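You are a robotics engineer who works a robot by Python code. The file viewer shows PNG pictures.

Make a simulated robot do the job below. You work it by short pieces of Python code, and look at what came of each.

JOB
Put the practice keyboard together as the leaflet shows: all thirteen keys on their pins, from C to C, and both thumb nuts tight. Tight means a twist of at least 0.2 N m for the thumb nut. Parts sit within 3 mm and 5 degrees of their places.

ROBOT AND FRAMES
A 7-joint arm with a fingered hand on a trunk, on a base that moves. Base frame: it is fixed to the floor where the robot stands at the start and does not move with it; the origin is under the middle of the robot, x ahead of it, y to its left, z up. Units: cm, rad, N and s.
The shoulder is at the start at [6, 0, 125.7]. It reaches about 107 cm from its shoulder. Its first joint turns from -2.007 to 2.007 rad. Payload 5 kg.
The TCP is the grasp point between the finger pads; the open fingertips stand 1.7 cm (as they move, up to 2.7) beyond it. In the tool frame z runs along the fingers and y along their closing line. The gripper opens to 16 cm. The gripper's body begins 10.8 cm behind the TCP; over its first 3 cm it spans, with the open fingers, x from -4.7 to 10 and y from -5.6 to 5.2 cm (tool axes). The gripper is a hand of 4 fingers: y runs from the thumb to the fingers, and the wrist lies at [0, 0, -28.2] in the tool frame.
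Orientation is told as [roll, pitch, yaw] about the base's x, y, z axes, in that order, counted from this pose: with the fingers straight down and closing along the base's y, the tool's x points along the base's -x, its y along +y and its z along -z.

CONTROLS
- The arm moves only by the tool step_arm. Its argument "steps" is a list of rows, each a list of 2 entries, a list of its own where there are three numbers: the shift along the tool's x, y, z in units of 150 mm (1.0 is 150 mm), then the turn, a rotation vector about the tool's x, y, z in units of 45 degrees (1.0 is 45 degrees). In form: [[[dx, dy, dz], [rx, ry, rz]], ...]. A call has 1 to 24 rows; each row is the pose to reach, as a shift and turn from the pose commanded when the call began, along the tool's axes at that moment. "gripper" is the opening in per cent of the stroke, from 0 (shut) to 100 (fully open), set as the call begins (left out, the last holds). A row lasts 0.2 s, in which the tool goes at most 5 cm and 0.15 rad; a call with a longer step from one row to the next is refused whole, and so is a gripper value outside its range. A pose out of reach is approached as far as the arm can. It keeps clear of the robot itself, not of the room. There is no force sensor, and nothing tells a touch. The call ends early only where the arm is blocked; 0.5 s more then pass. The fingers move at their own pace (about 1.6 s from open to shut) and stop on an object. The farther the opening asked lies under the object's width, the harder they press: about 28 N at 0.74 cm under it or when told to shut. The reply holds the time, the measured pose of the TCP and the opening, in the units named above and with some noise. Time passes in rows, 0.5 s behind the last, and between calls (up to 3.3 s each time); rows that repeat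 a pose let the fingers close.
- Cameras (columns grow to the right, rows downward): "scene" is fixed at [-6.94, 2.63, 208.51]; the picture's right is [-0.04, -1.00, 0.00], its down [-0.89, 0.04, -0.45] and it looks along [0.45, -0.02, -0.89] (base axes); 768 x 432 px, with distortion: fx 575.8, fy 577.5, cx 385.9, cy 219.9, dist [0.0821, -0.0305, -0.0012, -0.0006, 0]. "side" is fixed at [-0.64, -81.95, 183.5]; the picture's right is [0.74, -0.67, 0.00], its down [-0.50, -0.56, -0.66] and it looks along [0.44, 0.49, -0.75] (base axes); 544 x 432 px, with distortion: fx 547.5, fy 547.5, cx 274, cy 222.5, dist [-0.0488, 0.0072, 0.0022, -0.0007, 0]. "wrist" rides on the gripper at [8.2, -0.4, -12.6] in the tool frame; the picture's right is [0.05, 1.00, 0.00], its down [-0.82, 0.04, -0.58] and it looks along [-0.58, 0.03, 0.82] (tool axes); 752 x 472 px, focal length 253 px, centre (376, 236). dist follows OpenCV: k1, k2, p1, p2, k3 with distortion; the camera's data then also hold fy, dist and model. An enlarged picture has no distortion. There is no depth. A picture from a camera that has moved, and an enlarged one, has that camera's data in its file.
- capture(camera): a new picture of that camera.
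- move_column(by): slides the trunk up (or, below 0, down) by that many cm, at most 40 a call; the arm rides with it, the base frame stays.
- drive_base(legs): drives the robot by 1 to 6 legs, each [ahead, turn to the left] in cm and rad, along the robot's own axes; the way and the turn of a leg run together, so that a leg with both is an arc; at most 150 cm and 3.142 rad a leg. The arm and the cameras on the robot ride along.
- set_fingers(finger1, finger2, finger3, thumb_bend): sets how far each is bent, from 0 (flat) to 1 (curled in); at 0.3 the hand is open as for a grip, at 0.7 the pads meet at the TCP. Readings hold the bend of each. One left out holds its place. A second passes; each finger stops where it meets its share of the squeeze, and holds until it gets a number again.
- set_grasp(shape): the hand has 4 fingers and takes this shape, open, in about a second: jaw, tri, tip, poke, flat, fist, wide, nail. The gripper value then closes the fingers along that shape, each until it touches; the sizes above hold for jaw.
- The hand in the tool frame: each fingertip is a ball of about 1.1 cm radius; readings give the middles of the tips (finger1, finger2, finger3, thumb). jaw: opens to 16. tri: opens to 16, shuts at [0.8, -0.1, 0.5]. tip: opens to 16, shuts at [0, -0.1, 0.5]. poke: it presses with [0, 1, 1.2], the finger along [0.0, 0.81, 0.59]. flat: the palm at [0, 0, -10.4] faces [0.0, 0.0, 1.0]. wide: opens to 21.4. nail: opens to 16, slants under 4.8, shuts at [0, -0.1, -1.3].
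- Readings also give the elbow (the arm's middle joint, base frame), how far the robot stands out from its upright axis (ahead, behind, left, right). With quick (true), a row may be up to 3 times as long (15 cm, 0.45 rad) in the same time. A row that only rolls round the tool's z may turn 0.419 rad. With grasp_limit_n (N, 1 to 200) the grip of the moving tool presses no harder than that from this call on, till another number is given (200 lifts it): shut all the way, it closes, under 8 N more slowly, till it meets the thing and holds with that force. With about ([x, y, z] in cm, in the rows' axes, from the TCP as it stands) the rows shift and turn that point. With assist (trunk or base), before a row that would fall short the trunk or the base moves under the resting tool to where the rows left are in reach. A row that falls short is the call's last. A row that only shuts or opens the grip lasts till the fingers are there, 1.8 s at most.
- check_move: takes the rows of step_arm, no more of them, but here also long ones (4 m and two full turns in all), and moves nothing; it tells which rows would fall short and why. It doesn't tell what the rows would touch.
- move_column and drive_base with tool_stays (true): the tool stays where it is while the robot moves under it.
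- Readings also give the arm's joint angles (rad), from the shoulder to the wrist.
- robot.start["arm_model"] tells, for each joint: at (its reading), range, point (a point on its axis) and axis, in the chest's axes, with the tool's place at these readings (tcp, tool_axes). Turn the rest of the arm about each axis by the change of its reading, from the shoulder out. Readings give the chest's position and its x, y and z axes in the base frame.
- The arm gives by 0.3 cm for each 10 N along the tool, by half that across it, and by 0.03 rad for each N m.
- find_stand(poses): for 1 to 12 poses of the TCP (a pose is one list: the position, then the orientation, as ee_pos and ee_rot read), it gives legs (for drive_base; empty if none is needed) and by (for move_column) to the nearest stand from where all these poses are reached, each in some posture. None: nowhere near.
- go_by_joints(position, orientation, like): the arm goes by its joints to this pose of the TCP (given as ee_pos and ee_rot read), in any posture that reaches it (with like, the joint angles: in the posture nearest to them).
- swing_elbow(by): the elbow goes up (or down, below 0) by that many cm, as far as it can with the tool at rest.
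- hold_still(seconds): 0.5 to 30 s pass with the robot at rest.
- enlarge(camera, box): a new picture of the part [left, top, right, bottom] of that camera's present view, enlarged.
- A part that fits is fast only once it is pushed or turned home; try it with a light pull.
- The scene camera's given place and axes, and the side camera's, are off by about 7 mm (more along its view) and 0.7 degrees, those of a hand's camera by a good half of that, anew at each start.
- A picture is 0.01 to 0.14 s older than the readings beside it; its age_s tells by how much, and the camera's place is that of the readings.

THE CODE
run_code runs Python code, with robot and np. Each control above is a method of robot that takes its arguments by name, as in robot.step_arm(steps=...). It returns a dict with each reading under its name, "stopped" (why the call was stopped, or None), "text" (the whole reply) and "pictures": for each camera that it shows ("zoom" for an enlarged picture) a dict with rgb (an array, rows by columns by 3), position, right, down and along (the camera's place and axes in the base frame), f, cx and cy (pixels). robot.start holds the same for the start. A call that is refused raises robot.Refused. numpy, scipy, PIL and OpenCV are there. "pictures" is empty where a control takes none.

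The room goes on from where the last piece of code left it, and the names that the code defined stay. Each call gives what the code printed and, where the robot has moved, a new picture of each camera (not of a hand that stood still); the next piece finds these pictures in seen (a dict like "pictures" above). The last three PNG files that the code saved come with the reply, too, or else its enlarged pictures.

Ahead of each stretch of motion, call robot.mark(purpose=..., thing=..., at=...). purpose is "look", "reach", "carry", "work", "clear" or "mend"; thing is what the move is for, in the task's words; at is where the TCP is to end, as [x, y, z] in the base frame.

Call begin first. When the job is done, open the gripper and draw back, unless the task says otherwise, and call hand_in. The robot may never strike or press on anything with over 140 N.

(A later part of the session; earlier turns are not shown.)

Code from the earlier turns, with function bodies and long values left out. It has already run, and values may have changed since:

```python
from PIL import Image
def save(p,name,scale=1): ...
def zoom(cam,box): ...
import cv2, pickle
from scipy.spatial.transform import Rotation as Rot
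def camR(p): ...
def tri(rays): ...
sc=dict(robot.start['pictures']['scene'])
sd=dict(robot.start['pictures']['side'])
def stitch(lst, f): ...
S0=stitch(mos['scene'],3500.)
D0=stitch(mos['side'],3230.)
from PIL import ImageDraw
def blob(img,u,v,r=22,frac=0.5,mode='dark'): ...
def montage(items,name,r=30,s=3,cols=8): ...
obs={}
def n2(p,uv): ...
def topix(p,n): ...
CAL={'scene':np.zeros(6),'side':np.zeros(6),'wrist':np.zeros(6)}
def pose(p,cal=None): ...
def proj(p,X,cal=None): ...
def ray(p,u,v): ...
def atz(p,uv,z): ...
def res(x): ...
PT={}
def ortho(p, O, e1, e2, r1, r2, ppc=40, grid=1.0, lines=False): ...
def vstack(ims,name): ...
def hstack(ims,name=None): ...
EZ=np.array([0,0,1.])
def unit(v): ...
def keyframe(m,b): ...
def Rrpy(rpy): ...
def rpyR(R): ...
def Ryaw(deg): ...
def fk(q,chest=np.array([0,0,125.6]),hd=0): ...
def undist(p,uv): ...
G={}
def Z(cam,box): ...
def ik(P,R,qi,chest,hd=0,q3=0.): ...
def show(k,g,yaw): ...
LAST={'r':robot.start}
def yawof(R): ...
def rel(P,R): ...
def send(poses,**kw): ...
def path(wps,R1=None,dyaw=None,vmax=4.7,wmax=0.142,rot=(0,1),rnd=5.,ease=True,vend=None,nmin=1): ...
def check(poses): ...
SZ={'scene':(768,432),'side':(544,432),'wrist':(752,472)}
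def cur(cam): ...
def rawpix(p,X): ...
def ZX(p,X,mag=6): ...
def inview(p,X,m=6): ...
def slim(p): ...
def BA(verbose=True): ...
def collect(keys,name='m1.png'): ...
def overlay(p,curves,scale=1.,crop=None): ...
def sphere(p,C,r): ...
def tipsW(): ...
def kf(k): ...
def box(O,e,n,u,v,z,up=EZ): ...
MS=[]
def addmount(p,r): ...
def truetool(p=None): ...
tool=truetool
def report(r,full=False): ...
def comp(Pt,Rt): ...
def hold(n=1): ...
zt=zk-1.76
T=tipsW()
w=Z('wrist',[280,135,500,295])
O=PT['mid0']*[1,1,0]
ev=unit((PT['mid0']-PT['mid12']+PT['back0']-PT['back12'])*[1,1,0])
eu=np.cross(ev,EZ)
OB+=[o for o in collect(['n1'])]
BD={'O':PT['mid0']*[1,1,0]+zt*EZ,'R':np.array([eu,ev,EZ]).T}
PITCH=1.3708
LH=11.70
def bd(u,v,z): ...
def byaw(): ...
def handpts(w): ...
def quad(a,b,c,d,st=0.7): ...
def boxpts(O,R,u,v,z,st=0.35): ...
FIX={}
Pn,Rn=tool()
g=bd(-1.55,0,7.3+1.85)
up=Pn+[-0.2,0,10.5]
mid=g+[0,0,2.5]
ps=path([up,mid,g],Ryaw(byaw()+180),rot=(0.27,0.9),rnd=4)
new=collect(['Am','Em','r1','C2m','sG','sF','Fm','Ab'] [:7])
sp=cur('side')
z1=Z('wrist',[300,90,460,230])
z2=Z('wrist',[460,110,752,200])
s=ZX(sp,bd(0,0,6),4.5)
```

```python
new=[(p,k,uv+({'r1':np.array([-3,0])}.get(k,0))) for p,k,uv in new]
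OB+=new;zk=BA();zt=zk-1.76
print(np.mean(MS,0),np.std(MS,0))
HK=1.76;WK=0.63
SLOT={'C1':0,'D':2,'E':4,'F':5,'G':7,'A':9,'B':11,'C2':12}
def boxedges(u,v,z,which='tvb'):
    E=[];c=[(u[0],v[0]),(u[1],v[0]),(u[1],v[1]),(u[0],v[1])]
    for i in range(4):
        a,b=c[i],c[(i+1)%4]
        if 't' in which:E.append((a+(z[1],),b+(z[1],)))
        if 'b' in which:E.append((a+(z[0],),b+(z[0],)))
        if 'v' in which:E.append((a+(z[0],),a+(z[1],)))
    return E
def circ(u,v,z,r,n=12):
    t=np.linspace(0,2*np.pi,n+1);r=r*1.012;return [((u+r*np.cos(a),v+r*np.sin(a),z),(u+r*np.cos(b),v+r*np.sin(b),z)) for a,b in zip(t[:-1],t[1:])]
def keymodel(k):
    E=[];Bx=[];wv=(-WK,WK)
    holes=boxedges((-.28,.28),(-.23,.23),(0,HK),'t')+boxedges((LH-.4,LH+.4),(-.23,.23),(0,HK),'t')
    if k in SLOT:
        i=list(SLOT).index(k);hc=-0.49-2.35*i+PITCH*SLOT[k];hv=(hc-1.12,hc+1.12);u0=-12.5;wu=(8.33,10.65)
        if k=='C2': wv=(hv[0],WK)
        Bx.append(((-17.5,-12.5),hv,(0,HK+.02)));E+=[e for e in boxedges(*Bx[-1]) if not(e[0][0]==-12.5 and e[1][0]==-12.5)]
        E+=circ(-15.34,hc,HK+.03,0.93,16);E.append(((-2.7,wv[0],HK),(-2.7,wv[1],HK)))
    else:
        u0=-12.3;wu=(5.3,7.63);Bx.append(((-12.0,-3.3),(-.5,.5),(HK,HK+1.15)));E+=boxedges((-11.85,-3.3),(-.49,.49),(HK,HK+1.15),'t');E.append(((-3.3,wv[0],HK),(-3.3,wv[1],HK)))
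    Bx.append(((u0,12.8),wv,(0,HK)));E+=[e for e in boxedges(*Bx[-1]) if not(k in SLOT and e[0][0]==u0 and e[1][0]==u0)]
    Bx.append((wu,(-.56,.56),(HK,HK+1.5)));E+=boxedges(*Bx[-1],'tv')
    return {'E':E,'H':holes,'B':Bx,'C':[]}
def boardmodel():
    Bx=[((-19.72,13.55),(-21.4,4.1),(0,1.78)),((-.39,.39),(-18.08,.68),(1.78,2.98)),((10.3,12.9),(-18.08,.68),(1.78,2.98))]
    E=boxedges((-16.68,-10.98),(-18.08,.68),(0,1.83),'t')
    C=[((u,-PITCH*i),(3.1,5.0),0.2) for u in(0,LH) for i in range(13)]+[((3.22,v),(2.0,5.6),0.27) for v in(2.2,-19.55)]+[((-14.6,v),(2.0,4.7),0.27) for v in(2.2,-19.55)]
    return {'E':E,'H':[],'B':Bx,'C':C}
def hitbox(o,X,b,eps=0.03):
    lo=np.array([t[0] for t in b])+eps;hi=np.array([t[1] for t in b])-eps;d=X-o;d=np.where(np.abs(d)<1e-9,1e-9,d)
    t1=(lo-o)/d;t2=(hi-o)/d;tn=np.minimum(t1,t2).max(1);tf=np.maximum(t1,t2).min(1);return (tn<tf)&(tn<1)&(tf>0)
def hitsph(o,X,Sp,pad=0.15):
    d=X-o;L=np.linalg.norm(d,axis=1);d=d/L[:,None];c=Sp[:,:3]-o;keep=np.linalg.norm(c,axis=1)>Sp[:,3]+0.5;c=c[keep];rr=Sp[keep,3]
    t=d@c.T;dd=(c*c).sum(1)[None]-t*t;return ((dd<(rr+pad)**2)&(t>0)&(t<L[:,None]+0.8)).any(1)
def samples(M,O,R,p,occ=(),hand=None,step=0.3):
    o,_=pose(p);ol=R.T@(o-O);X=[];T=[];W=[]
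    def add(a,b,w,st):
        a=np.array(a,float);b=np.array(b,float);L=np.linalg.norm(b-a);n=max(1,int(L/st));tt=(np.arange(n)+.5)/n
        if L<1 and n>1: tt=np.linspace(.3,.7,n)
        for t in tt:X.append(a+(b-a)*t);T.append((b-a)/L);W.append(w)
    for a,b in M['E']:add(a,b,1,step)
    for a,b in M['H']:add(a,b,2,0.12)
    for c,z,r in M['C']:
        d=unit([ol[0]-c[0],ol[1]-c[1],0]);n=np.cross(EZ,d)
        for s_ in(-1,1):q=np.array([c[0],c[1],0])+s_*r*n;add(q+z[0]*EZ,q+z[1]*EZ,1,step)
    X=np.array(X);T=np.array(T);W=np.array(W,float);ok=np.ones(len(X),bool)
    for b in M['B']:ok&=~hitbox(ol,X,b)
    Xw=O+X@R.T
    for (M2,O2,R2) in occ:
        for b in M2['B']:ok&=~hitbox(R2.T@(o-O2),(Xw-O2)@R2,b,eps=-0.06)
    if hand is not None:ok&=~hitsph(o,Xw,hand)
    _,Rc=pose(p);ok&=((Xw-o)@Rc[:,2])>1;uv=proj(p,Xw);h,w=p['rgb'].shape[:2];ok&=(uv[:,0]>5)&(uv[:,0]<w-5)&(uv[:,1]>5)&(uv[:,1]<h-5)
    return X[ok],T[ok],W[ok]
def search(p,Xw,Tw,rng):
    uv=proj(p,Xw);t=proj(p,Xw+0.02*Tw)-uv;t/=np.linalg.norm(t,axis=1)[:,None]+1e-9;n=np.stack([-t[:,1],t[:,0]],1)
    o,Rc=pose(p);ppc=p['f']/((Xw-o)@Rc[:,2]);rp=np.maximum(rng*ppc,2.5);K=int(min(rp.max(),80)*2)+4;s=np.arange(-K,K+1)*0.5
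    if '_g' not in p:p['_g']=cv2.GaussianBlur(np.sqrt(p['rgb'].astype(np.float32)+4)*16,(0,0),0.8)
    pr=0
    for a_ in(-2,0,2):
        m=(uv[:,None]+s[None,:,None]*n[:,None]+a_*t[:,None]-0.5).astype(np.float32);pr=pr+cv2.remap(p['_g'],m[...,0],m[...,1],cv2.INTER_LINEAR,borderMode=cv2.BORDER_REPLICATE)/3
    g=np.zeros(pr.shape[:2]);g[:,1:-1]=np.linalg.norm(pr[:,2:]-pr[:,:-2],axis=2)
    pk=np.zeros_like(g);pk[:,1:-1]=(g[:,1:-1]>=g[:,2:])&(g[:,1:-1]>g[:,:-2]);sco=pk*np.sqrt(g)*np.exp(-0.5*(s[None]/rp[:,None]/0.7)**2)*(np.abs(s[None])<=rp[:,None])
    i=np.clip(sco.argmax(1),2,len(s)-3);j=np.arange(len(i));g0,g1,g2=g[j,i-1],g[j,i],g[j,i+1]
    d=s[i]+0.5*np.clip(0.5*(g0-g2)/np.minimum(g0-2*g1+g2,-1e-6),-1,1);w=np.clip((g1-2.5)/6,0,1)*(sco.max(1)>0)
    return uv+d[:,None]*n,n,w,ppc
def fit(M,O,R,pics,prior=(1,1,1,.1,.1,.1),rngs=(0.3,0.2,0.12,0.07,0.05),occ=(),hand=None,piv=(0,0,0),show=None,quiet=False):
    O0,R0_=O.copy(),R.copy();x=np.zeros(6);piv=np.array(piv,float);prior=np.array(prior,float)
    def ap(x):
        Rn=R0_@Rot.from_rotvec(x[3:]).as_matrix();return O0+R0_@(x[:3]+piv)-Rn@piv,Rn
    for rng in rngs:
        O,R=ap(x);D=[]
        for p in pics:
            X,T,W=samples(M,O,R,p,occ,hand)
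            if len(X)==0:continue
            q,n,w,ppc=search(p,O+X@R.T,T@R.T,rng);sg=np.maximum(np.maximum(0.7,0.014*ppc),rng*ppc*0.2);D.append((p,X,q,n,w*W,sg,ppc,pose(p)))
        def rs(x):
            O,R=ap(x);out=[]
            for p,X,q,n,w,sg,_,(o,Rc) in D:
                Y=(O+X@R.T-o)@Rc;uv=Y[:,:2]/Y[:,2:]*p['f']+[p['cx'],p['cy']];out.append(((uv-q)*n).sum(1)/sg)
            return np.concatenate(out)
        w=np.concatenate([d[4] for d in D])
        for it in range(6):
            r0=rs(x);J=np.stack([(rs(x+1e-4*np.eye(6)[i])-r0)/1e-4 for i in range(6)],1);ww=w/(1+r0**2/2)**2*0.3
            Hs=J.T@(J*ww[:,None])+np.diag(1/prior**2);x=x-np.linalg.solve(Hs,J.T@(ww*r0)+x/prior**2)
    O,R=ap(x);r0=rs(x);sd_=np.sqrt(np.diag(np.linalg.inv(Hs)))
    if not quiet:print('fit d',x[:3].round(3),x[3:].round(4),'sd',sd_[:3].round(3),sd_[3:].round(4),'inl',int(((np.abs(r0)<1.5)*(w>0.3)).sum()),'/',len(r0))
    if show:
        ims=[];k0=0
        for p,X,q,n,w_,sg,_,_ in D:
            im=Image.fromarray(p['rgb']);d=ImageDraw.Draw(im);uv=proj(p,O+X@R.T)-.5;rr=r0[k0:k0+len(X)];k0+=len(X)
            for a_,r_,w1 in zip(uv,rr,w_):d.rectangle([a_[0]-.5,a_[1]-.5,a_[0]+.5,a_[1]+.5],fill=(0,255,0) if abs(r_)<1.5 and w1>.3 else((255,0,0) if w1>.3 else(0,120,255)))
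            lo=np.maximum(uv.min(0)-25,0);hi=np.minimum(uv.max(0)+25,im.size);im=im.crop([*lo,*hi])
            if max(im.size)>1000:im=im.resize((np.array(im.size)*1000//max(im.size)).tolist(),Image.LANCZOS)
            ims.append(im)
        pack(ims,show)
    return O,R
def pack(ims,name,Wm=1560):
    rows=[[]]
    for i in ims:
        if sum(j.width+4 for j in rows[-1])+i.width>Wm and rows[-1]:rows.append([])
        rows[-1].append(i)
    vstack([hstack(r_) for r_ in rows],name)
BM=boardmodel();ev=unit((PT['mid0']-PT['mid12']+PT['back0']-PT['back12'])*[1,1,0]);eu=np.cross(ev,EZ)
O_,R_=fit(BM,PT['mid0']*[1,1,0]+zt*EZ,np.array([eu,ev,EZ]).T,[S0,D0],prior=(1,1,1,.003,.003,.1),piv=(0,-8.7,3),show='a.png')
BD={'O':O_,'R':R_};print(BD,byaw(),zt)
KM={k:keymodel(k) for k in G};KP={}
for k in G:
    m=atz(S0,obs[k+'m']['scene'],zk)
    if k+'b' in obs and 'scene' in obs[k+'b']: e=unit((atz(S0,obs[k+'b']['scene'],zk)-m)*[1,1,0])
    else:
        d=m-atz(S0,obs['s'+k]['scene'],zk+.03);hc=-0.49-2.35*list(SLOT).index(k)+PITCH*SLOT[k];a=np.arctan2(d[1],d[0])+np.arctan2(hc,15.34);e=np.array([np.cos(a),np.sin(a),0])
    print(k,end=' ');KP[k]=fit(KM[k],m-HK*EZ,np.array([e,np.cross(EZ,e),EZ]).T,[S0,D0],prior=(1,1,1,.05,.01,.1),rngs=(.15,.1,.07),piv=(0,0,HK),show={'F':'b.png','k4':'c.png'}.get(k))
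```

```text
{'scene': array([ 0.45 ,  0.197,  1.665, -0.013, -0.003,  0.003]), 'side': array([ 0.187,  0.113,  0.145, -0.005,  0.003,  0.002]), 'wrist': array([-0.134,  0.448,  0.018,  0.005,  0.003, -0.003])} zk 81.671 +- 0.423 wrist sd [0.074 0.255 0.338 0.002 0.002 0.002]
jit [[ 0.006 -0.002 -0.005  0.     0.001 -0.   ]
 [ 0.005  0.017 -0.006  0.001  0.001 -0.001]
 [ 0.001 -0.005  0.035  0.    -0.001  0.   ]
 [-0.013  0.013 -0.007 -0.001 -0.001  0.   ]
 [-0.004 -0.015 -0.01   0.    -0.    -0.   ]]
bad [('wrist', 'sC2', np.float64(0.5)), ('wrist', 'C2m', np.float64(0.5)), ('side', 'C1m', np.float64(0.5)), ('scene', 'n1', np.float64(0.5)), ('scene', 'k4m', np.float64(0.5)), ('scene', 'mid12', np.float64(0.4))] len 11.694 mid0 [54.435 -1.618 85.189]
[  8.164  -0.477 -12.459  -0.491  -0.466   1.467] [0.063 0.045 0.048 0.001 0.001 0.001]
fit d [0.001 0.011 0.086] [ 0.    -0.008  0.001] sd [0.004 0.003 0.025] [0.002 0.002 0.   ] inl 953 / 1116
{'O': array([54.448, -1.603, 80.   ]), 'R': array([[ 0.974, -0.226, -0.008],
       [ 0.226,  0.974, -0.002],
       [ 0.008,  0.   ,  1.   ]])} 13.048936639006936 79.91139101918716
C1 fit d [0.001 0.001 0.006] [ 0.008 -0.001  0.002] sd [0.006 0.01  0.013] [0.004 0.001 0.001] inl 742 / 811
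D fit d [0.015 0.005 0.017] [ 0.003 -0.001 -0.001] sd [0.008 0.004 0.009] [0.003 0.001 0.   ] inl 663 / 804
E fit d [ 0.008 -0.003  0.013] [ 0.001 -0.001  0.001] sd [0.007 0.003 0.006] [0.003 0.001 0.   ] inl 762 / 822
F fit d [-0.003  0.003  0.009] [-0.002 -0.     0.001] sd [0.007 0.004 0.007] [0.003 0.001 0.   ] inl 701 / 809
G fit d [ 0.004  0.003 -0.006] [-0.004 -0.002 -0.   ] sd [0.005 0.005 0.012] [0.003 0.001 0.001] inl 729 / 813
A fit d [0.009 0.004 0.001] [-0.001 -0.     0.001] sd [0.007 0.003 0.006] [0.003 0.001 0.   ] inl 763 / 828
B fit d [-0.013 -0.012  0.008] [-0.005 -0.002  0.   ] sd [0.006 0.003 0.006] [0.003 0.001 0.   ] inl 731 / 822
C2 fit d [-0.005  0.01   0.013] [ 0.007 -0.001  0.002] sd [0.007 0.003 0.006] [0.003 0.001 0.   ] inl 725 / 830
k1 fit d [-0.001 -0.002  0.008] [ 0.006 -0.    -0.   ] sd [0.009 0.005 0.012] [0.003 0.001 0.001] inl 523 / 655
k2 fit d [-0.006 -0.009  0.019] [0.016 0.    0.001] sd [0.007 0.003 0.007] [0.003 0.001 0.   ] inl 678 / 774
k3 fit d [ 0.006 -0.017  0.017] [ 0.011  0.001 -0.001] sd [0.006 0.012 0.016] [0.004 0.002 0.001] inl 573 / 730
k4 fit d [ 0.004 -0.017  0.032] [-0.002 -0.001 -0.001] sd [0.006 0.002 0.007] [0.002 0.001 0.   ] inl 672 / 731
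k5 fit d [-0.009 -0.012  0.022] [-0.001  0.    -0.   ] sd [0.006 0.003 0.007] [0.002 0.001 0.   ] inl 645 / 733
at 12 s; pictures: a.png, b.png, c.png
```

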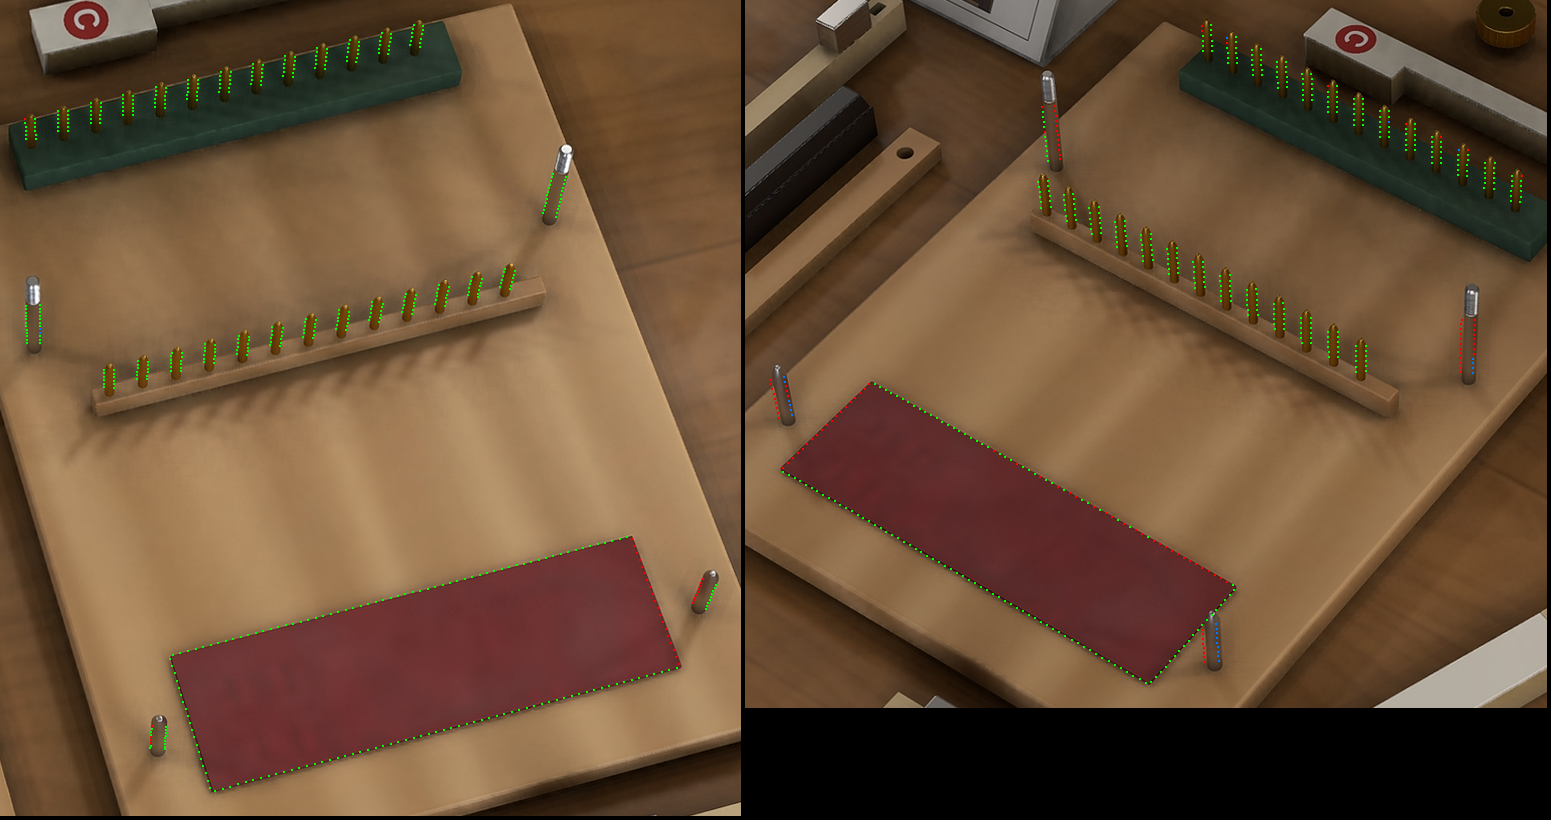

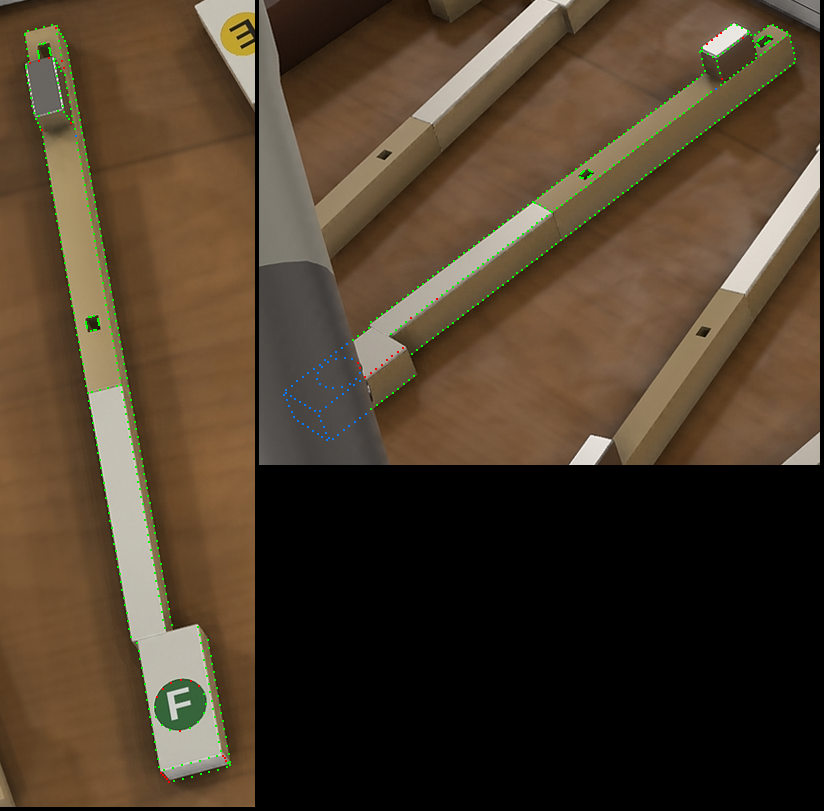

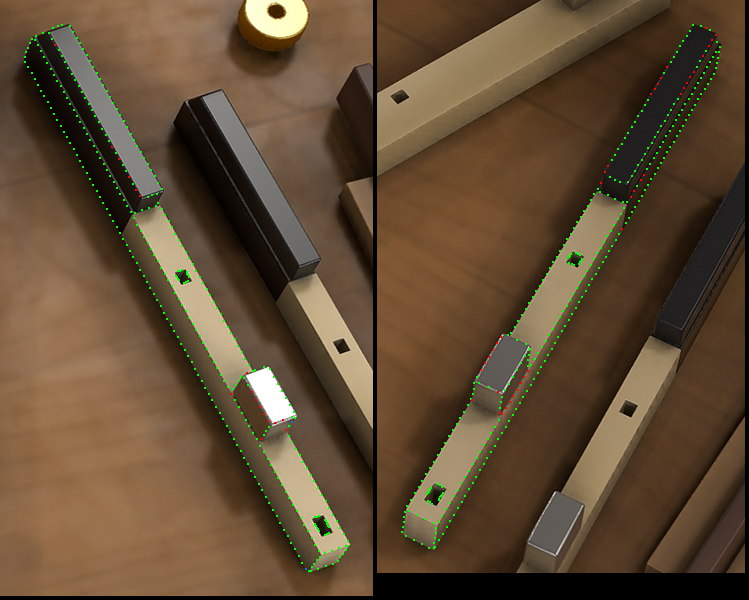

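```python
def MM(E=[],H=[],B=[],C=[]): return {'E':E,'H':H,'B':B,'C':C}
Rb=np.array([eu,ev,EZ]).T
O_,R_=fit(MM(C=BM['C'][:26]),PT['mid0']*[1,1,0]+zt*EZ,Rb,[S0,D0],prior=(1,1,1e-4,1e-5,1e-5,.1),piv=(0,-8.7,3),rngs=(.1,.07,.05));BD={'O':O_,'R':R_}
T3=(1,1,1e-4,1e-5,1e-5,1e-5)
for c in BM['C'][26:]:
    print(c,end=' ');fit(MM(C=[c]),O_,R_,[S0,D0],prior=T3,rngs=(.25,.15,.1,.07))
for e_ in BM['E']+boxedges(*BM['B'][0],'t')+boxedges(*BM['B'][1],'t')+boxedges(*BM['B'][2],'t'):
    print(e_,end=' ');fit(MM(E=[e_]),O_,R_,[S0,D0],prior=(.3,.3,.3,1e-5,1e-5,1e-5),rngs=(.2,.15,.1,.07))
```

```text
fit d [-0.009  0.01  -0.   ] [0.    0.    0.001] sd [0.005 0.004 0.   ] [0. 0. 0.] inl 622 / 624
((3.22, 2.2), (2.0, 5.6), 0.27) fit d [ 0.117 -0.006  0.   ] [ 0.  0. -0.] sd [0.022 0.012 0.   ] [0. 0. 0.] inl 38 / 48
((3.22, -19.55), (2.0, 5.6), 0.27) fit d [ 0.087 -0.054  0.   ] [-0. -0.  0.] sd [0.019 0.012 0.   ] [0. 0. 0.] inl 48 / 48
((-14.6, 2.2), (2.0, 4.7), 0.27) fit d [ 0.089 -0.034 -0.   ] [-0.  0.  0.] sd [0.019 0.014 0.   ] [0. 0. 0.] inl 27 / 36
((-14.6, -19.55), (2.0, 4.7), 0.27) fit d [ 0.12  -0.069 -0.   ] [0. 0. 0.] sd [0.018 0.015 0.   ] [0. 0. 0.] inl 25 / 36
((-16.68, -18.08, 1.83), (-10.98, -18.08, 1.83)) fit d [ 0.    -0.037  0.036] [-0.  0.  0.] sd [0.3   0.009 0.023] [0. 0. 0.] inl 37 / 38
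((-10.98, -18.08, 1.83), (-10.98, 0.68, 1.83)) fit d [-0.033  0.     0.167] [-0.  0.  0.] sd [0.022 0.3   0.046] [0. 0. 0.] inl 124 / 124
((-10.98, 0.68, 1.83), (-16.68, 0.68, 1.83)) fit d [0.    0.028 0.088] [ 0.  0. -0.] sd [0.3   0.01  0.023] [0. 0. 0.] inl 38 / 38
((-16.68, 0.68, 1.83), (-16.68, -18.08, 1.83)) fit d [-0.045  0.     0.047] [-0.  0.  0.] sd [0.02  0.3   0.047] [0. 0. 0.] inl 124 / 124
((-19.72, -21.4, 1.78), (13.55, -21.4, 1.78)) fit d [0.    0.001 0.146] [-0. -0. -0.] sd [0.3   0.004 0.011] [0. 0. 0.] inl 219 / 220
((13.55, -21.4, 1.78), (13.55, 4.1, 1.78)) fit d [-0.144 -0.     0.227] [-0. -0.  0.] sd [0.042 0.3   0.065] [0. 0. 0.] inl 86 / 170
((13.55, 4.1, 1.78), (-19.72, 4.1, 1.78)) fit d [ 0.     0.085 -0.303] [-0. -0.  0.] sd [0.3   0.004 0.01 ] [0. 0. 0.] inl 215 / 220
((-19.72, 4.1, 1.78), (-19.72, -21.4, 1.78)) fit d [ 0.074  0.    -0.201] [-0. -0.  0.] sd [0.018 0.3   0.043] [0. 0. 0.] inl 167 / 170
((-0.39, -18.08, 2.98), (0.39, -18.08, 2.98)) fit d [-0.    -0.011 -0.049] [ 0. -0.  0.] sd [0.3   0.029 0.073] [0. 0. 0.] inl 4 / 4
((0.39, -18.08, 2.98), (0.39, 0.68, 2.98)) fit d [-0.065  0.     0.02 ] [-0. -0.  0.] sd [0.035 0.3   0.059] [0. 0. 0.] inl 92 / 124
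((0.39, 0.68, 2.98), (-0.39, 0.68, 2.98)) fit d [-0.    -0.035  0.007] [ 0. -0. -0.] sd [0.3   0.032 0.096] [0. 0. 0.] inl 3 / 4
((-0.39, 0.68, 2.98), (-0.39, -18.08, 2.98)) fit d [ 0.028 -0.     0.054] [-0.  0.  0.] sd [0.028 0.3   0.049] [0. 0. 0.] inl 122 / 124
((10.3, -18.08, 2.98), (12.9, -18.08, 2.98)) fit d [ 0.    -0.017 -0.098] [ 0.  0. -0.] sd [0.3   0.017 0.046] [0. 0. 0.] inl 15 / 16
((12.9, -18.08, 2.98), (12.9, 0.68, 2.98)) fit d [-0.06   0.     0.006] [ 0. -0. -0.] sd [0.036 0.3   0.052] [0. 0. 0.] inl 98 / 124
((12.9, 0.68, 2.98), (10.3, 0.68, 2.98)) fit d [ 0.    -0.005 -0.056] [-0.  0.  0.] sd [0.3   0.02  0.045] [0. 0. 0.] inl 14 / 16
((10.3, 0.68, 2.98), (10.3, -18.08, 2.98)) fit d [0.053 0.    0.046] [-0. -0.  0.] sd [0.04 0.3  0.06] [0. 0. 0.] inl 107 / 124
at 12 s; pictures: none, as the robot has not moved
```

```python
VL,VR,US,UF=2.18,-19.61,3.32,-14.5
BM['C']=BM['C'][:26]+[((US,v),(2.0,5.6),0.275) for v in(VL,VR)]+[((UF,v),(2.0,4.6),0.275) for v in(VL,VR)]
BM['E']=boxedges((-16.72,-11.0),(-18.11,.69),(0,1.9),'t')
def handW(w=None):
    P,R=tool();w=max(LAST['r']['opening'],1.2) if w is None else w;h=handpts(w);h[:,:3]=P+h[:,:3]@R.T;return h
def shots(cam,Xs,mag=6):
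    """enlargements that cover the given points, stitched"""
    p=cur(cam);W,Hh=SZ[cam];uv=np.array([rawpix(p,X) for X in Xs if inview(p,X,-40)])
    if len(uv)==0:return []
    uv=np.clip(uv,[0,0],[W,Hh]);w_,h_=W/mag,Hh/mag;mg=6;lo=np.maximum(uv.min(0)-mg,0);hi=np.minimum(uv.max(0)+mg,[W,Hh])
    nx=max(1,int(np.ceil((hi[0]-lo[0]-4)/(w_-4))));ny=max(1,int(np.ceil((hi[1]-lo[1]-4)/(h_-4))))
    xs=np.linspace(lo[0],hi[0]-w_,nx) if nx>1 else [(lo[0]+hi[0]-w_)/2];ys=np.linspace(lo[1],hi[1]-h_,ny) if ny>1 else [(lo[1]+hi[1]-h_)/2]
    L=[]
    for x in xs:
        for y in ys:
            x=np.clip(x,0,W-w_);y=np.clip(y,0,Hh-h_);L.append(Z(cam,[x,y,x+w_,y+h_]))
    return [stitch(L,L[0]['f']) if len(L)>1 else L[0]]
def corners(M,O,R): return [O+R@np.array([a,b,c]) for bx in M['B'] for a in bx[0] for b in bx[1] for c in bx[2]]
def brel(O,R):
    return BD['R'].T@(O-BD['O']),Rot.from_matrix(BD['R'].T@R).as_rotvec()
P,R=tool();Rk=R@np.diag([1.,-1,-1]);Ok=P+R@np.array([1.55,-.3,1.85])
kw_=shots('wrist',corners(KM['C1'],Ok,Rk),5);ks_=shots('side',corners(KM['C1'],Ok,Rk));hd=handW()
O1,R1=fit(KM['C1'],Ok,Rk,kw_,hand=hd,rngs=(.4,.3,.2,.12,.07,.05),piv=(0,0,HK));print(brel(O1,R1))
O2,R2=fit(KM['C1'],O1,R1,kw_+ks_,hand=hd,rngs=(.2,.12,.07,.05),piv=(0,0,HK),show='a.png');print(brel(O2,R2))
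bp=[bd(u,v,z) for u in(-16.7,12) for v in(2.5,-20) for z in(2,5.5)]
bw=shots('wrist',bp,3);bs=shots('side',bp)
fit(BM,BD['O'],BD['R'],bw,hand=hd,occ=[(KM['C1'],O2,R2)],prior=(.5,.5,.3,.002,.002,.02),piv=(0,0,5),show='b.png')
fit(BM,BD['O'],BD['R'],bs,hand=hd,occ=[(KM['C1'],O2,R2)],prior=(.5,.5,.001,.0001,.0001,.02),piv=(0,0,5));
```

```text
fit d [-0.02  -0.121  0.179] [ 0.014 -0.005 -0.005] sd [0.027 0.003 0.05 ] [0.003 0.002 0.   ] inl 227 / 287
(array([-0.049,  0.097,  7.306]), array([ 0.017,  0.   , -0.007]))
fit d [-0.055 -0.006 -0.079] [ 0.004 -0.005 -0.   ] sd [0.008 0.003 0.01 ] [0.002 0.001 0.   ] inl 345 / 543
(array([-0.096,  0.1  ,  7.227]), array([ 0.021, -0.004, -0.007]))
fit d [ 0.063 -0.031  0.091] [0. 0. 0.] sd [0.278 0.151 0.237] [0.002 0.002 0.01 ] inl 33 / 33
fit d [-0.001  0.01   0.   ] [ 0. -0. -0.] sd [0.007 0.006 0.001] [0. 0. 0.] inl 462 / 499
at 12 s; pictures: a.png, b.png
```

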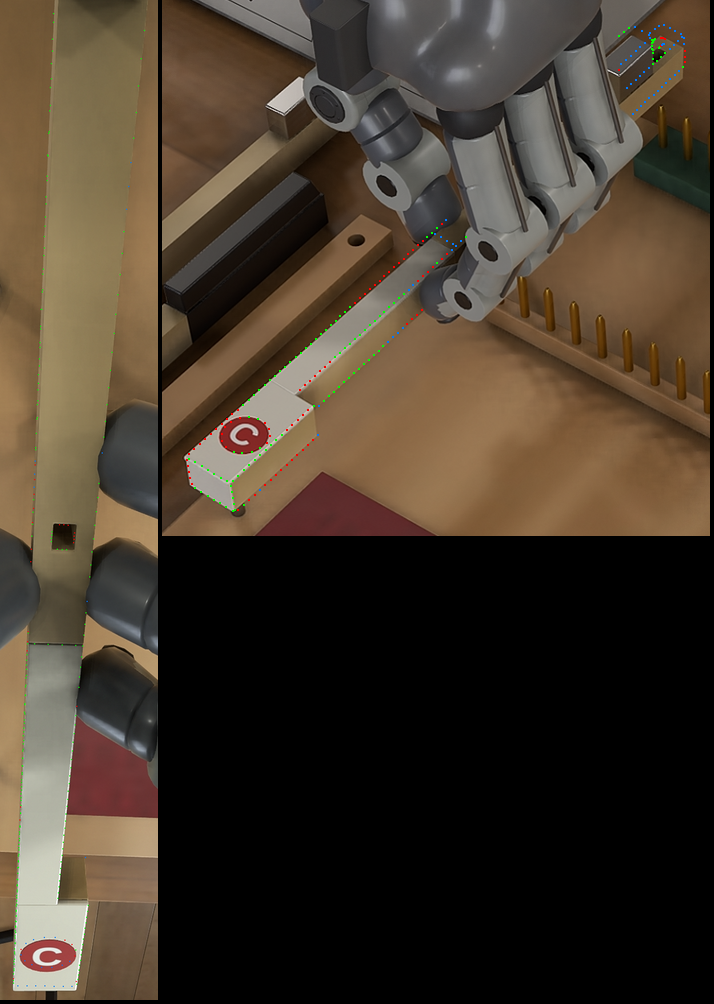

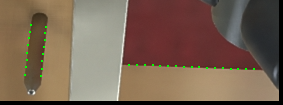

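```python
def corners(M,O,R):
    out=[]
    for bx in M['B']:
        for a in np.linspace(*bx[0],max(2,int((bx[0][1]-bx[0][0])/1.5))):
            for b in np.linspace(*bx[1],max(2,int((bx[1][1]-bx[1][0])/1.5))):
                for c in bx[2]:out.append(O+R@np.array([a,b,c]))
    return out
O3,R3=fit(KM['C1'],O1,R1,ks_,hand=hd,rngs=(.6,.5,.4,.3,.2,.12,.07,.05),piv=(0,0,HK),prior=(.1,.05,1,.03,.05,.003),show='c.png');print(brel(O3,R3))
O2,R2=fit(KM['C1'],O3,R3,kw_+ks_,hand=hd,rngs=(.3,.2,.12,.07,.05),piv=(0,0,HK),show='a.png');print(brel(O2,R2))
bw=shots('wrist',corners(BM,BD['O'],BD['R'])+[bd(US,VR,7)],3)
fit(BM,BD['O'],BD['R'],bw,hand=hd,occ=[(KM['C1'],O2,R2)],prior=(.5,.5,.3,.002,.002,.02),piv=(0,0,5),show='b.png');
```

```text
fit d [-0.096  0.034 -0.418] [ 0.026  0.02  -0.001] sd [0.046 0.043 0.063] [0.007 0.001 0.001] inl 191 / 253
(array([-0.18 ,  0.185,  6.891]), array([ 0.043,  0.02 , -0.008]))
fit d [-0.054 -0.065  0.098] [ 0.004 -0.004 -0.002] sd [0.007 0.002 0.007] [0.002 0.001 0.   ] inl 427 / 536
(array([-0.226,  0.123,  6.987]), array([ 0.047,  0.017, -0.01 ]))
fit d [-0.007 -0.024  0.035] [0.    0.    0.001] sd [0.01  0.009 0.039] [0.002 0.002 0.001] inl 119 / 159
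at 12 s; pictures: c.png, a.png, b.png
```

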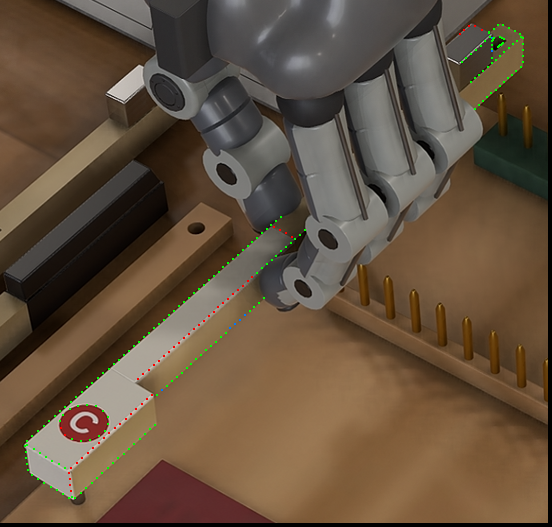

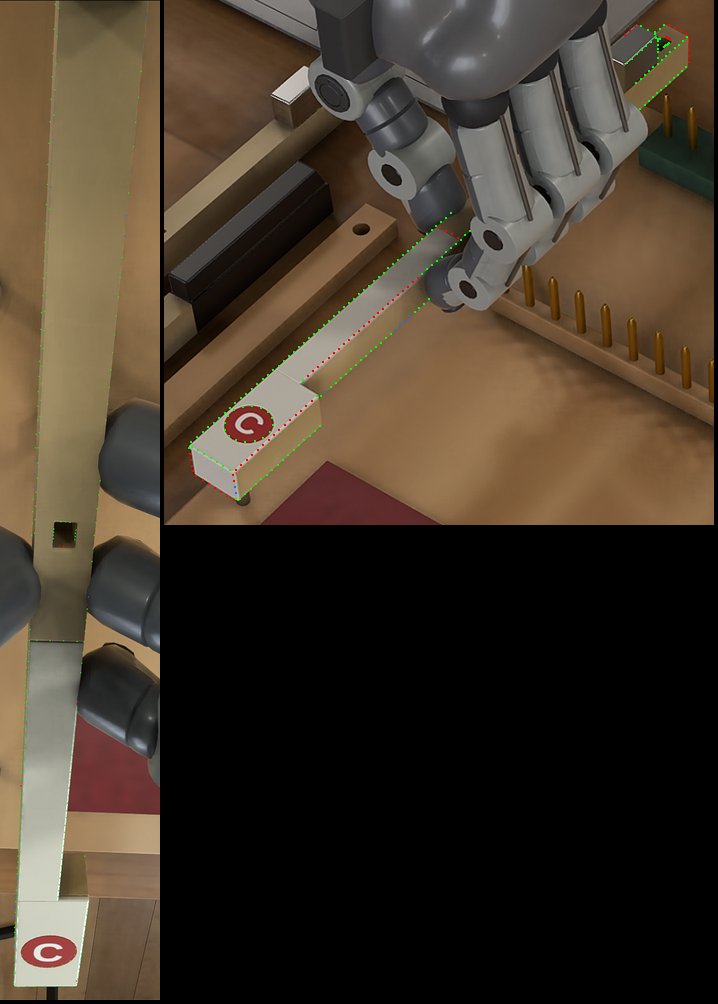

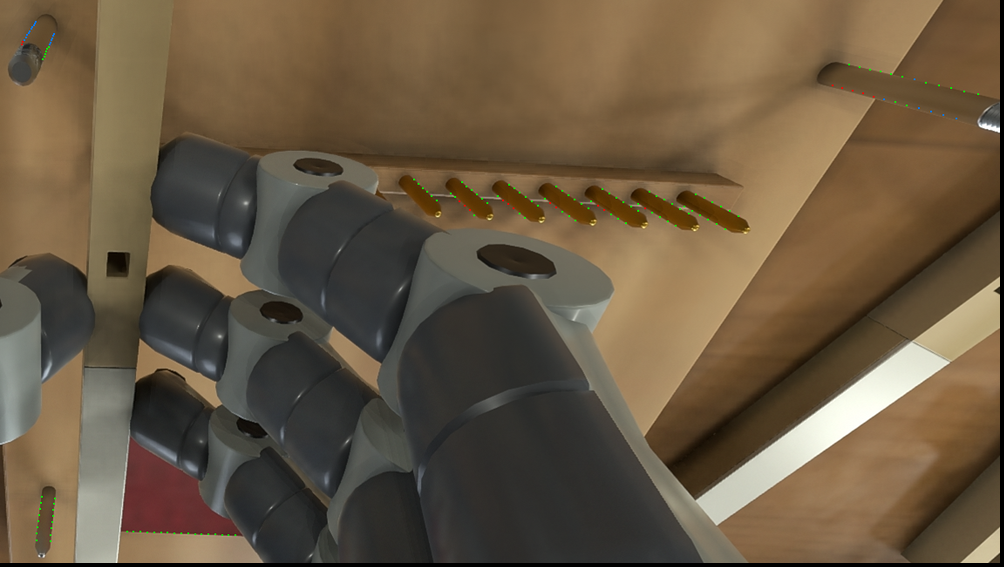

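```python
def wire(p,M,O,R,X=None,half=3,s=2,occ=()):
    c=proj(p,O+R@np.array(X));o,Rc=pose(p);ppc=p['f']/((O+R@np.array(X)-o)@Rc[:,2]);h=half*ppc;s=360/(2*h) if s is None else s
    q=dict(p);q.pop('_g',None);T=int(2*h*s);Mx=np.array([[s,0,(0.5-c[0])*s+T/2-.5],[0,s,(0.5-c[1])*s+T/2-.5]])
    q.update(rgb=cv2.warpAffine(p['rgb'],Mx,(T,T),flags=cv2.INTER_CUBIC),f=p['f']*s,cx=(p['cx']-c[0])*s+T/2,cy=(p['cy']-c[1])*s+T/2)
    im=Image.fromarray(q['rgb']);d=ImageDraw.Draw(im);Xs,_,_=samples(M,O,R,q,occ,step=0.2)
    for a_ in proj(q,O+Xs@R.T)-.5:d.rectangle([a_[0]-.5,a_[1]-.5,a_[0]+.5,a_[1]+.5],fill=(0,255,0))
    return im
best=[]
for r0 in(0.0,0.04,0.08):
    Rr=R2@Rot.from_rotvec([r0,0,0]).as_matrix();Oo=O2+R2[:,2]*HK-Rr[:,2]*HK
    o_,r_=fit(KM['C1'],Oo,Rr,kw_+ks_,hand=hd,rngs=(.2,.15,.12,.1,.07,.05),piv=(0,0,HK));print(brel(o_,r_));best.append((o_,r_))
o_,r_=best[1]
pack([wire(ks_[0],KM['C1'],o_,r_,(-15,0,1),3.2,3),wire(ks_[0],KM['C1'],o_,r_,(10.5,0,2),3.2,3),wire(kw_[0],KM['C1'],o_,r_,(-1,0,HK),2.2,1.5),wire(kw_[0],KM['C1'],o_,r_,(-15,0,HK),2.5,2)],'a.png')
```

```text
fit d [ 0. -0.  0.] [ 0. -0. -0.] sd [0.007 0.002 0.007] [0.002 0.001 0.   ] inl 428 / 535
(array([-0.226,  0.123,  6.987]), array([ 0.047,  0.017, -0.01 ]))
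fit d [ 0. -0.  0.] [-0.04 -0.   -0.  ] sd [0.007 0.002 0.007] [0.002 0.001 0.   ] inl 426 / 536
(array([-0.226,  0.123,  6.987]), array([ 0.047,  0.017, -0.01 ]))
fit d [-0. -0.  0.] [-0.08 -0.   -0.  ] sd [0.007 0.002 0.007] [0.002 0.001 0.   ] inl 428 / 535
(array([-0.226,  0.123,  6.987]), array([ 0.047,  0.017, -0.01 ]))
at 12 s; pictures: a.png
```

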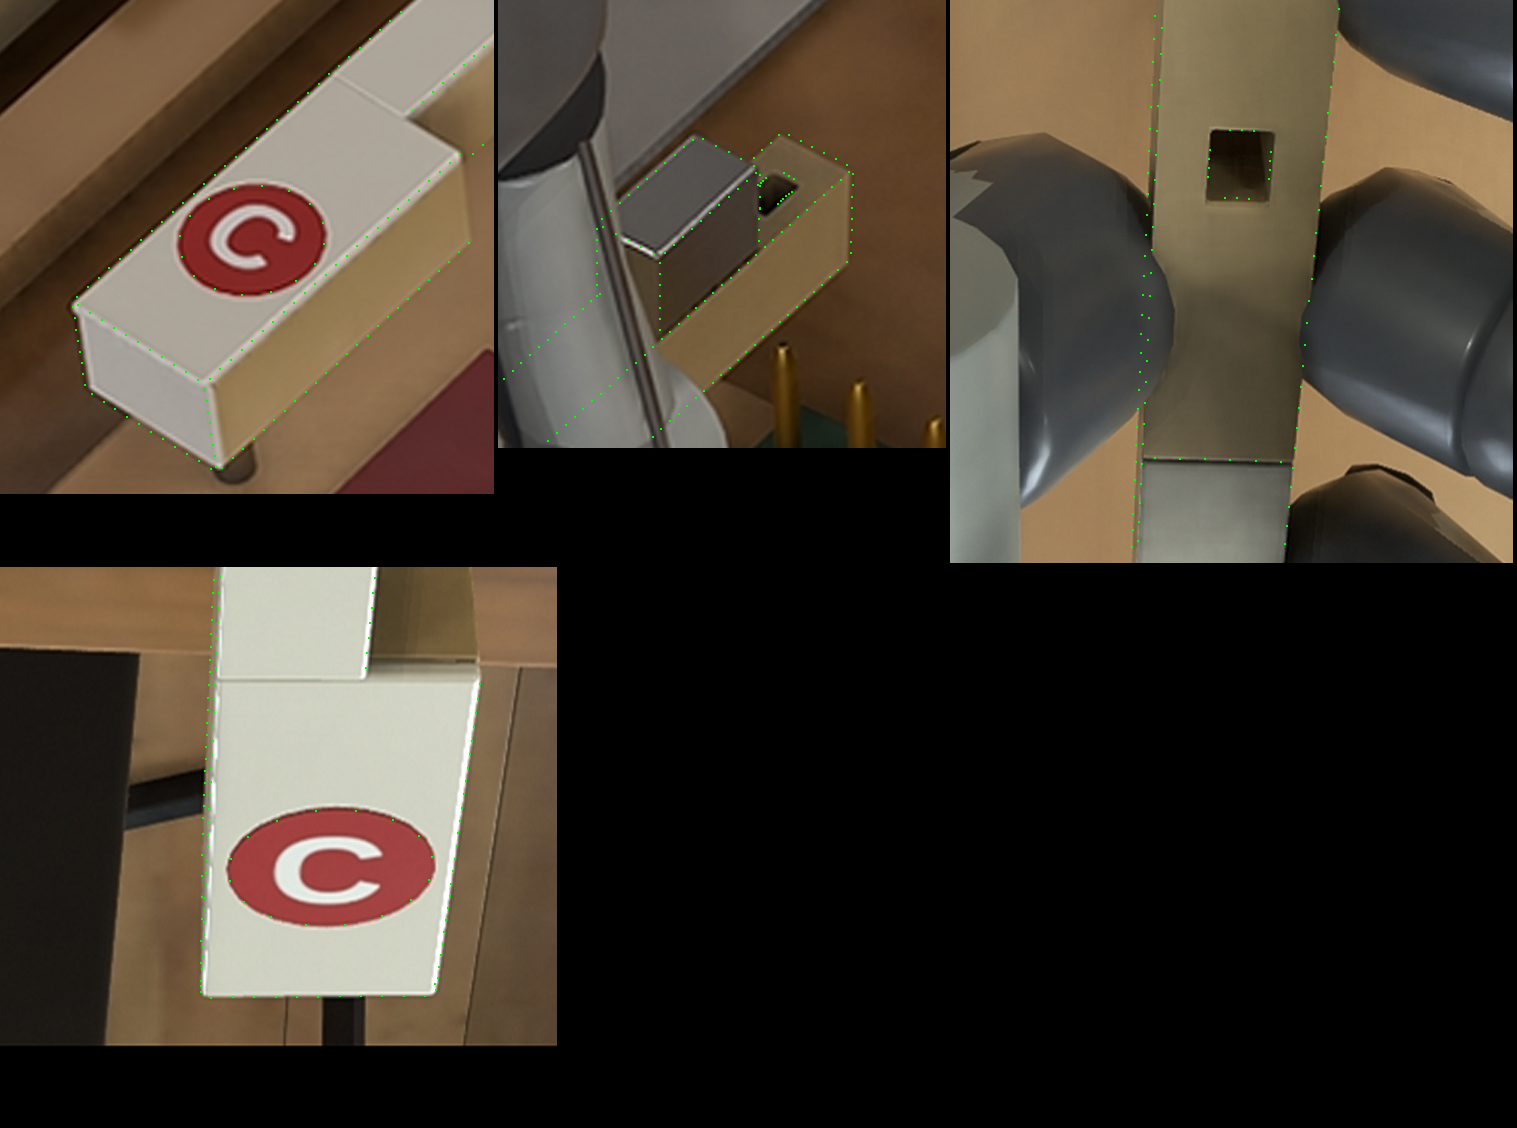

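```python
HELD={}
def sethold(k,O,R):
    P,Rt=tool();HELD.update(k=k,o=Rt.T@(O-P),R=Rt.T@R)
def heldpose():
    P,Rt=tool();return P+Rt@HELD['o'],Rt@HELD['R']
def toolfor(O,R):
    Rt=R@HELD['R'].T;return O-Rt@HELD['o'],Rt
PLACED={}
def occl(): return [(KM[k],O,R) for k,(O,R) in PLACED.items()]
def measure(rngs=(.3,.2,.12,.07,.05),show='a.png',board=True,prior=(.5,.5,.5,.05,.05,.05)):
    k=HELD['k'];M=KM[k];O,R=heldpose();hd=handW();cs=corners(M,O,R)
    kw=shots('wrist',cs,4);ks=shots('side',cs)
    O,R=fit(M,O,R,kw+ks,hand=hd,rngs=rngs,piv=(0,0,HK),show=show,occ=occl(),prior=prior);sethold(k,O,R)
    t,w_=brel(O,R);b=BD['R'].T@(O+R@[LH,0,0]-BD['O']);print(' key mid',t,'back',b,'rot',w_.round(4),'| in tool',HELD['o'])
    if board:
        cb=corners(BM,BD['O'],BD['R']);oc=occl()+[(M,O,R)]
        print(' board side ',end='');fit(BM,BD['O'],BD['R'],shots('side',[bd(u,v,z) for u in(-16.7,12) for v in(2.5,-20) for z in(2,5.5)]),hand=hd,occ=oc,prior=(.5,.5,.001,.0001,.0001,.02),piv=(0,0,5))
        print(' board wrist',end='');fit(BM,BD['O'],BD['R'],shots('wrist',cb,3),hand=hd,occ=oc,prior=(.3,.3,.05,.001,.001,.01),piv=(0,t[1],5),rngs=(.15,.1,.07,.05))
    return O,R
sethold('C1',o_,r_)
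Pc,Rc=comp(*toolfor(bd(0,-0.015,5.75),BD['R']))
r=send(path([Pc],Rc,nmin=2))
measure();
```

```text
t 12.6 stop None pos [53.16 -2.12 87.61] err [ 0.06 -0.04 -0.2 ] roterr [ 0.003  0.005 -0.004] open 0.76 q [ 0.25  0.77  0.26  2.04 -0.72  0.45  1.73] chest 125.77
  tips [[3.02, 1.39, 0.64], [-0.03, 1.21, 0.71], [-2.99, 1.3, 0.59], [0.01, -1.78, 0.44]]
fit d [ 0.071 -0.001  0.1  ] [-0.003 -0.005  0.   ] sd [0.008 0.002 0.008] [0.002 0.001 0.   ] inl 366 / 547
 key mid [ 0.133 -0.075  5.815] back [11.832 -0.141  5.9  ] rot [-0.003 -0.007 -0.006] | in tool [ 1.445 -0.217  1.891]
 board side fit d [-0.001  0.009  0.   ] [ 0. -0. -0.] sd [0.007 0.006 0.001] [0. 0. 0.] inl 452 / 489
 board wristfit d [ 0.098 -0.056 -0.086] [ 0.    -0.001 -0.   ] sd [0.01  0.009 0.021] [0.001 0.001 0.001] inl 147 / 174
at 13 s; pictures: scene, wrist, side, a.png
```

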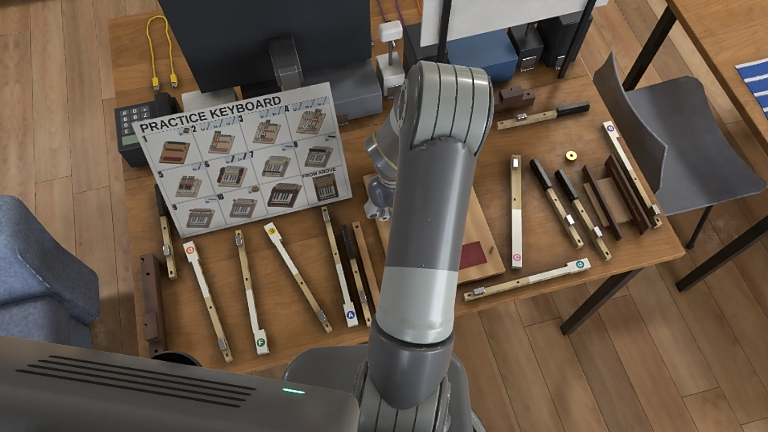

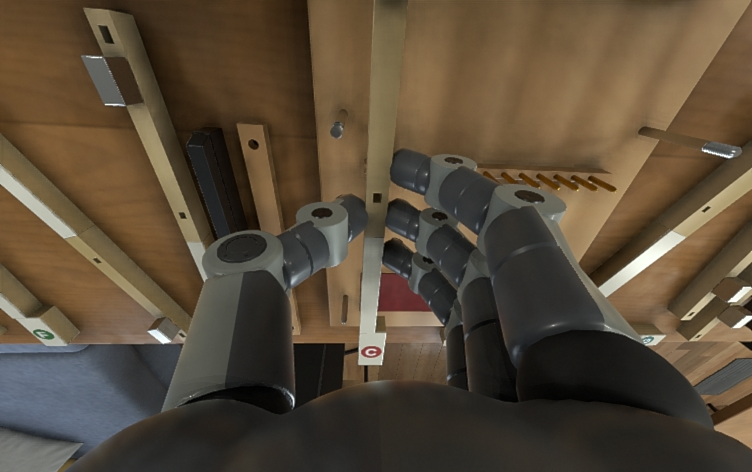

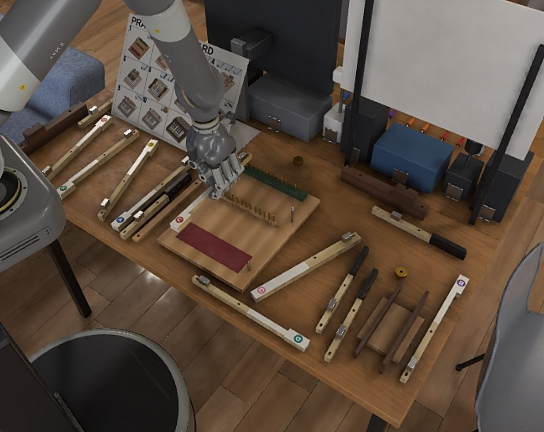

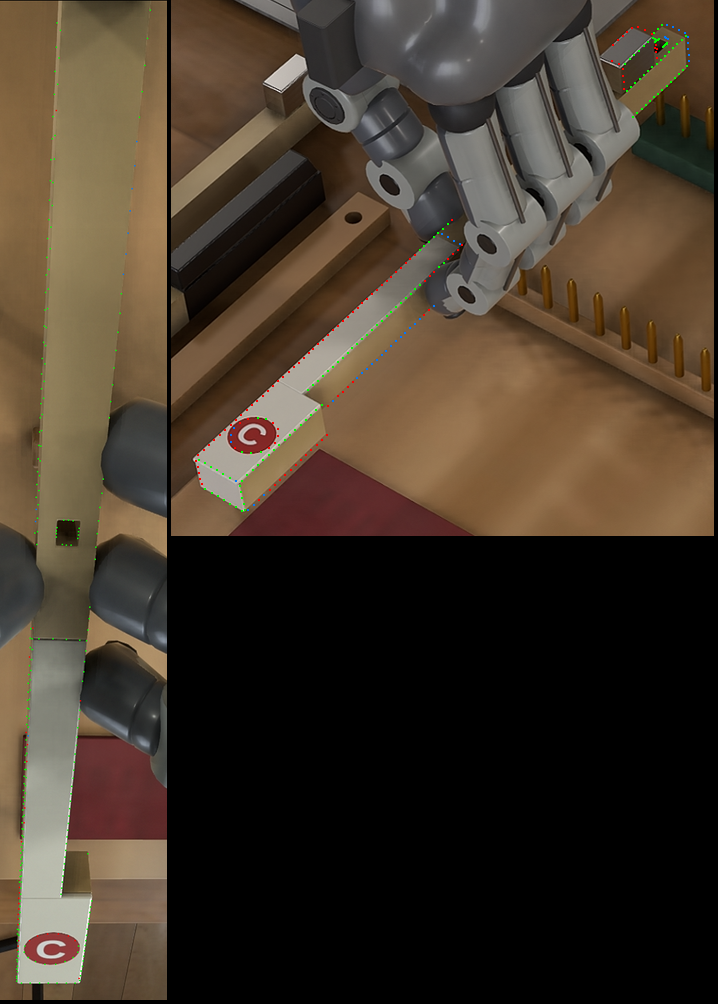

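```python
_samples=samples
def samples(M,O,R,p,occ=(),hand=None,step=0.3):
    if 'parts' not in M: return _samples(M,O,R,p,occ,hand,step)
    Xs,Ts,Ws=[],[],[]
    for i,(m,o,r_) in enumerate(M['parts']):
        oc=list(occ)+[(m2,O+R@o2,R@r2) for j,(m2,o2,r2) in enumerate(M['parts']) if j!=i and np.linalg.norm(o2-o)<25]
        X,T,W=_samples(m,O+R@o,R@r_,p,oc,hand,step if i==0 else 0.6)
        Xs.append(o+X@r_.T);Ts.append(T@r_.T);Ws.append(W*(1.5 if i==0 else 0.6))
    return np.vstack(Xs),np.vstack(Ts),np.concatenate(Ws)
def world(excl=()):
    parts=[(BM,np.zeros(3),np.eye(3))]+[(KM[k],BD['R'].T@(O-BD['O']),BD['R'].T@R) for k,(O,R) in {**KP,**PLACED}.items() if k not in excl]
    return {'parts':parts}
def setpose(p,o,R):
    """make pose(p) give (o,R)"""
    c=CAL[p['cam']];Rn=R@Rot.from_rotvec(c[3:]).as_matrix().T
    p['position']=o-Rn@c[:3];p['right'],p['down'],p['along']=Rn.T
FIXT={'t':None}
def locate(pics,occ=(),excl=(),show=None,quiet=False,rngs=(.25,.15,.1,.07,.05)):
    FIXT['t']=None;P,Rt=tool();piv=BD['R'].T@(P-BD['O'])
    O,R=fit(world(excl),BD['O'],BD['R'],pics,hand=handW(),occ=occ,prior=(.07,.07,.07,.002,.002,.002),piv=piv,rngs=rngs,show=show,quiet=quiet)
    D=BD['R']@R.T;mv=lambda x:D@(x-O)+BD['O']
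    FIXT.update(t=LAST['r']['time'],D=D,mv=mv,P=mv(P),R=D@Rt)
    for p in pics: refix(p)
def refix(p):
    o,Rc=pose(p);setpose(p,FIXT['mv'](o),FIXT['D']@Rc);return p
def tool(): return (FIXT['P'].copy(),FIXT['R'].copy()) if FIXT['t']==LAST['r']['time'] else truetool()
def wristall(mag=3):
    W,Hh=752,472;w_,h_=W/mag,Hh/mag
    L=[Z('wrist',[x,y,x+w_,y+h_]) for x in np.linspace(0,W-w_,int(np.ceil(mag))+1) for y in np.linspace(0,400-h_,int(np.ceil(400/h_)))]
    return [stitch(L,L[0]['f'])]
def measure(rngs=(.3,.2,.12,.07,.05),show='a.png',prior=(.5,.5,.5,.05,.05,.05),side=True,showloc=None):
    k=HELD['k'];M=KM[k];FIXT['t']=None;O,R=heldpose()
    wa=wristall();print(' cam ',end='');locate(wa,occ=[(M,O,R)],excl=[k],show=showloc)
    O,R=heldpose();hd=handW();cs=corners(M,O,R)
    kw=[refix(p) for p in shots('wrist',cs,4)];ks=shots('side',cs) if side else []
    print(' key ',end='');O,R=fit(M,O,R,kw+ks,hand=hd,rngs=rngs,piv=(0,0,HK),show=show,occ=occl(),prior=prior);sethold(k,O,R)
    t,w_=brel(O,R);b=BD['R'].T@(O+R@[LH,0,0]-BD['O']);print(' key mid',t,'back',b,'rot',w_.round(4),'| in tool',HELD['o'])
    print(' board side ',end='');fit(BM,BD['O'],BD['R'],shots('side',[bd(u,v,z) for u in(-16.7,12) for v in(2.5,-20) for z in(2,5.5)]),hand=hd,occ=occl()+[(M,O,R)],prior=(.5,.5,.001,.0001,.0001,.02),piv=(0,0,5))
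    return O,R
KP.pop('C1')
measure(showloc='b.png');
```

```text
cam fit d [ 0.087 -0.043 -0.125] [-0.001 -0.     0.   ] sd [0.003 0.005 0.004] [0. 0. 0.] inl 677 / 814
 key fit d [-0.061 -0.008 -0.109] [0.003 0.004 0.   ] sd [0.008 0.002 0.007] [0.002 0.001 0.   ] inl 416 / 546
 key mid [-0.022 -0.033  5.831] back [11.677 -0.101  5.862] rot [ 0.002 -0.003 -0.006] | in tool [ 1.376 -0.219  1.999]
 board side fit d [-0.001  0.01   0.   ] [ 0. -0. -0.] sd [0.007 0.006 0.001] [0. 0. 0.] inl 451 / 491
at 13 s; pictures: b.png, a.png
```

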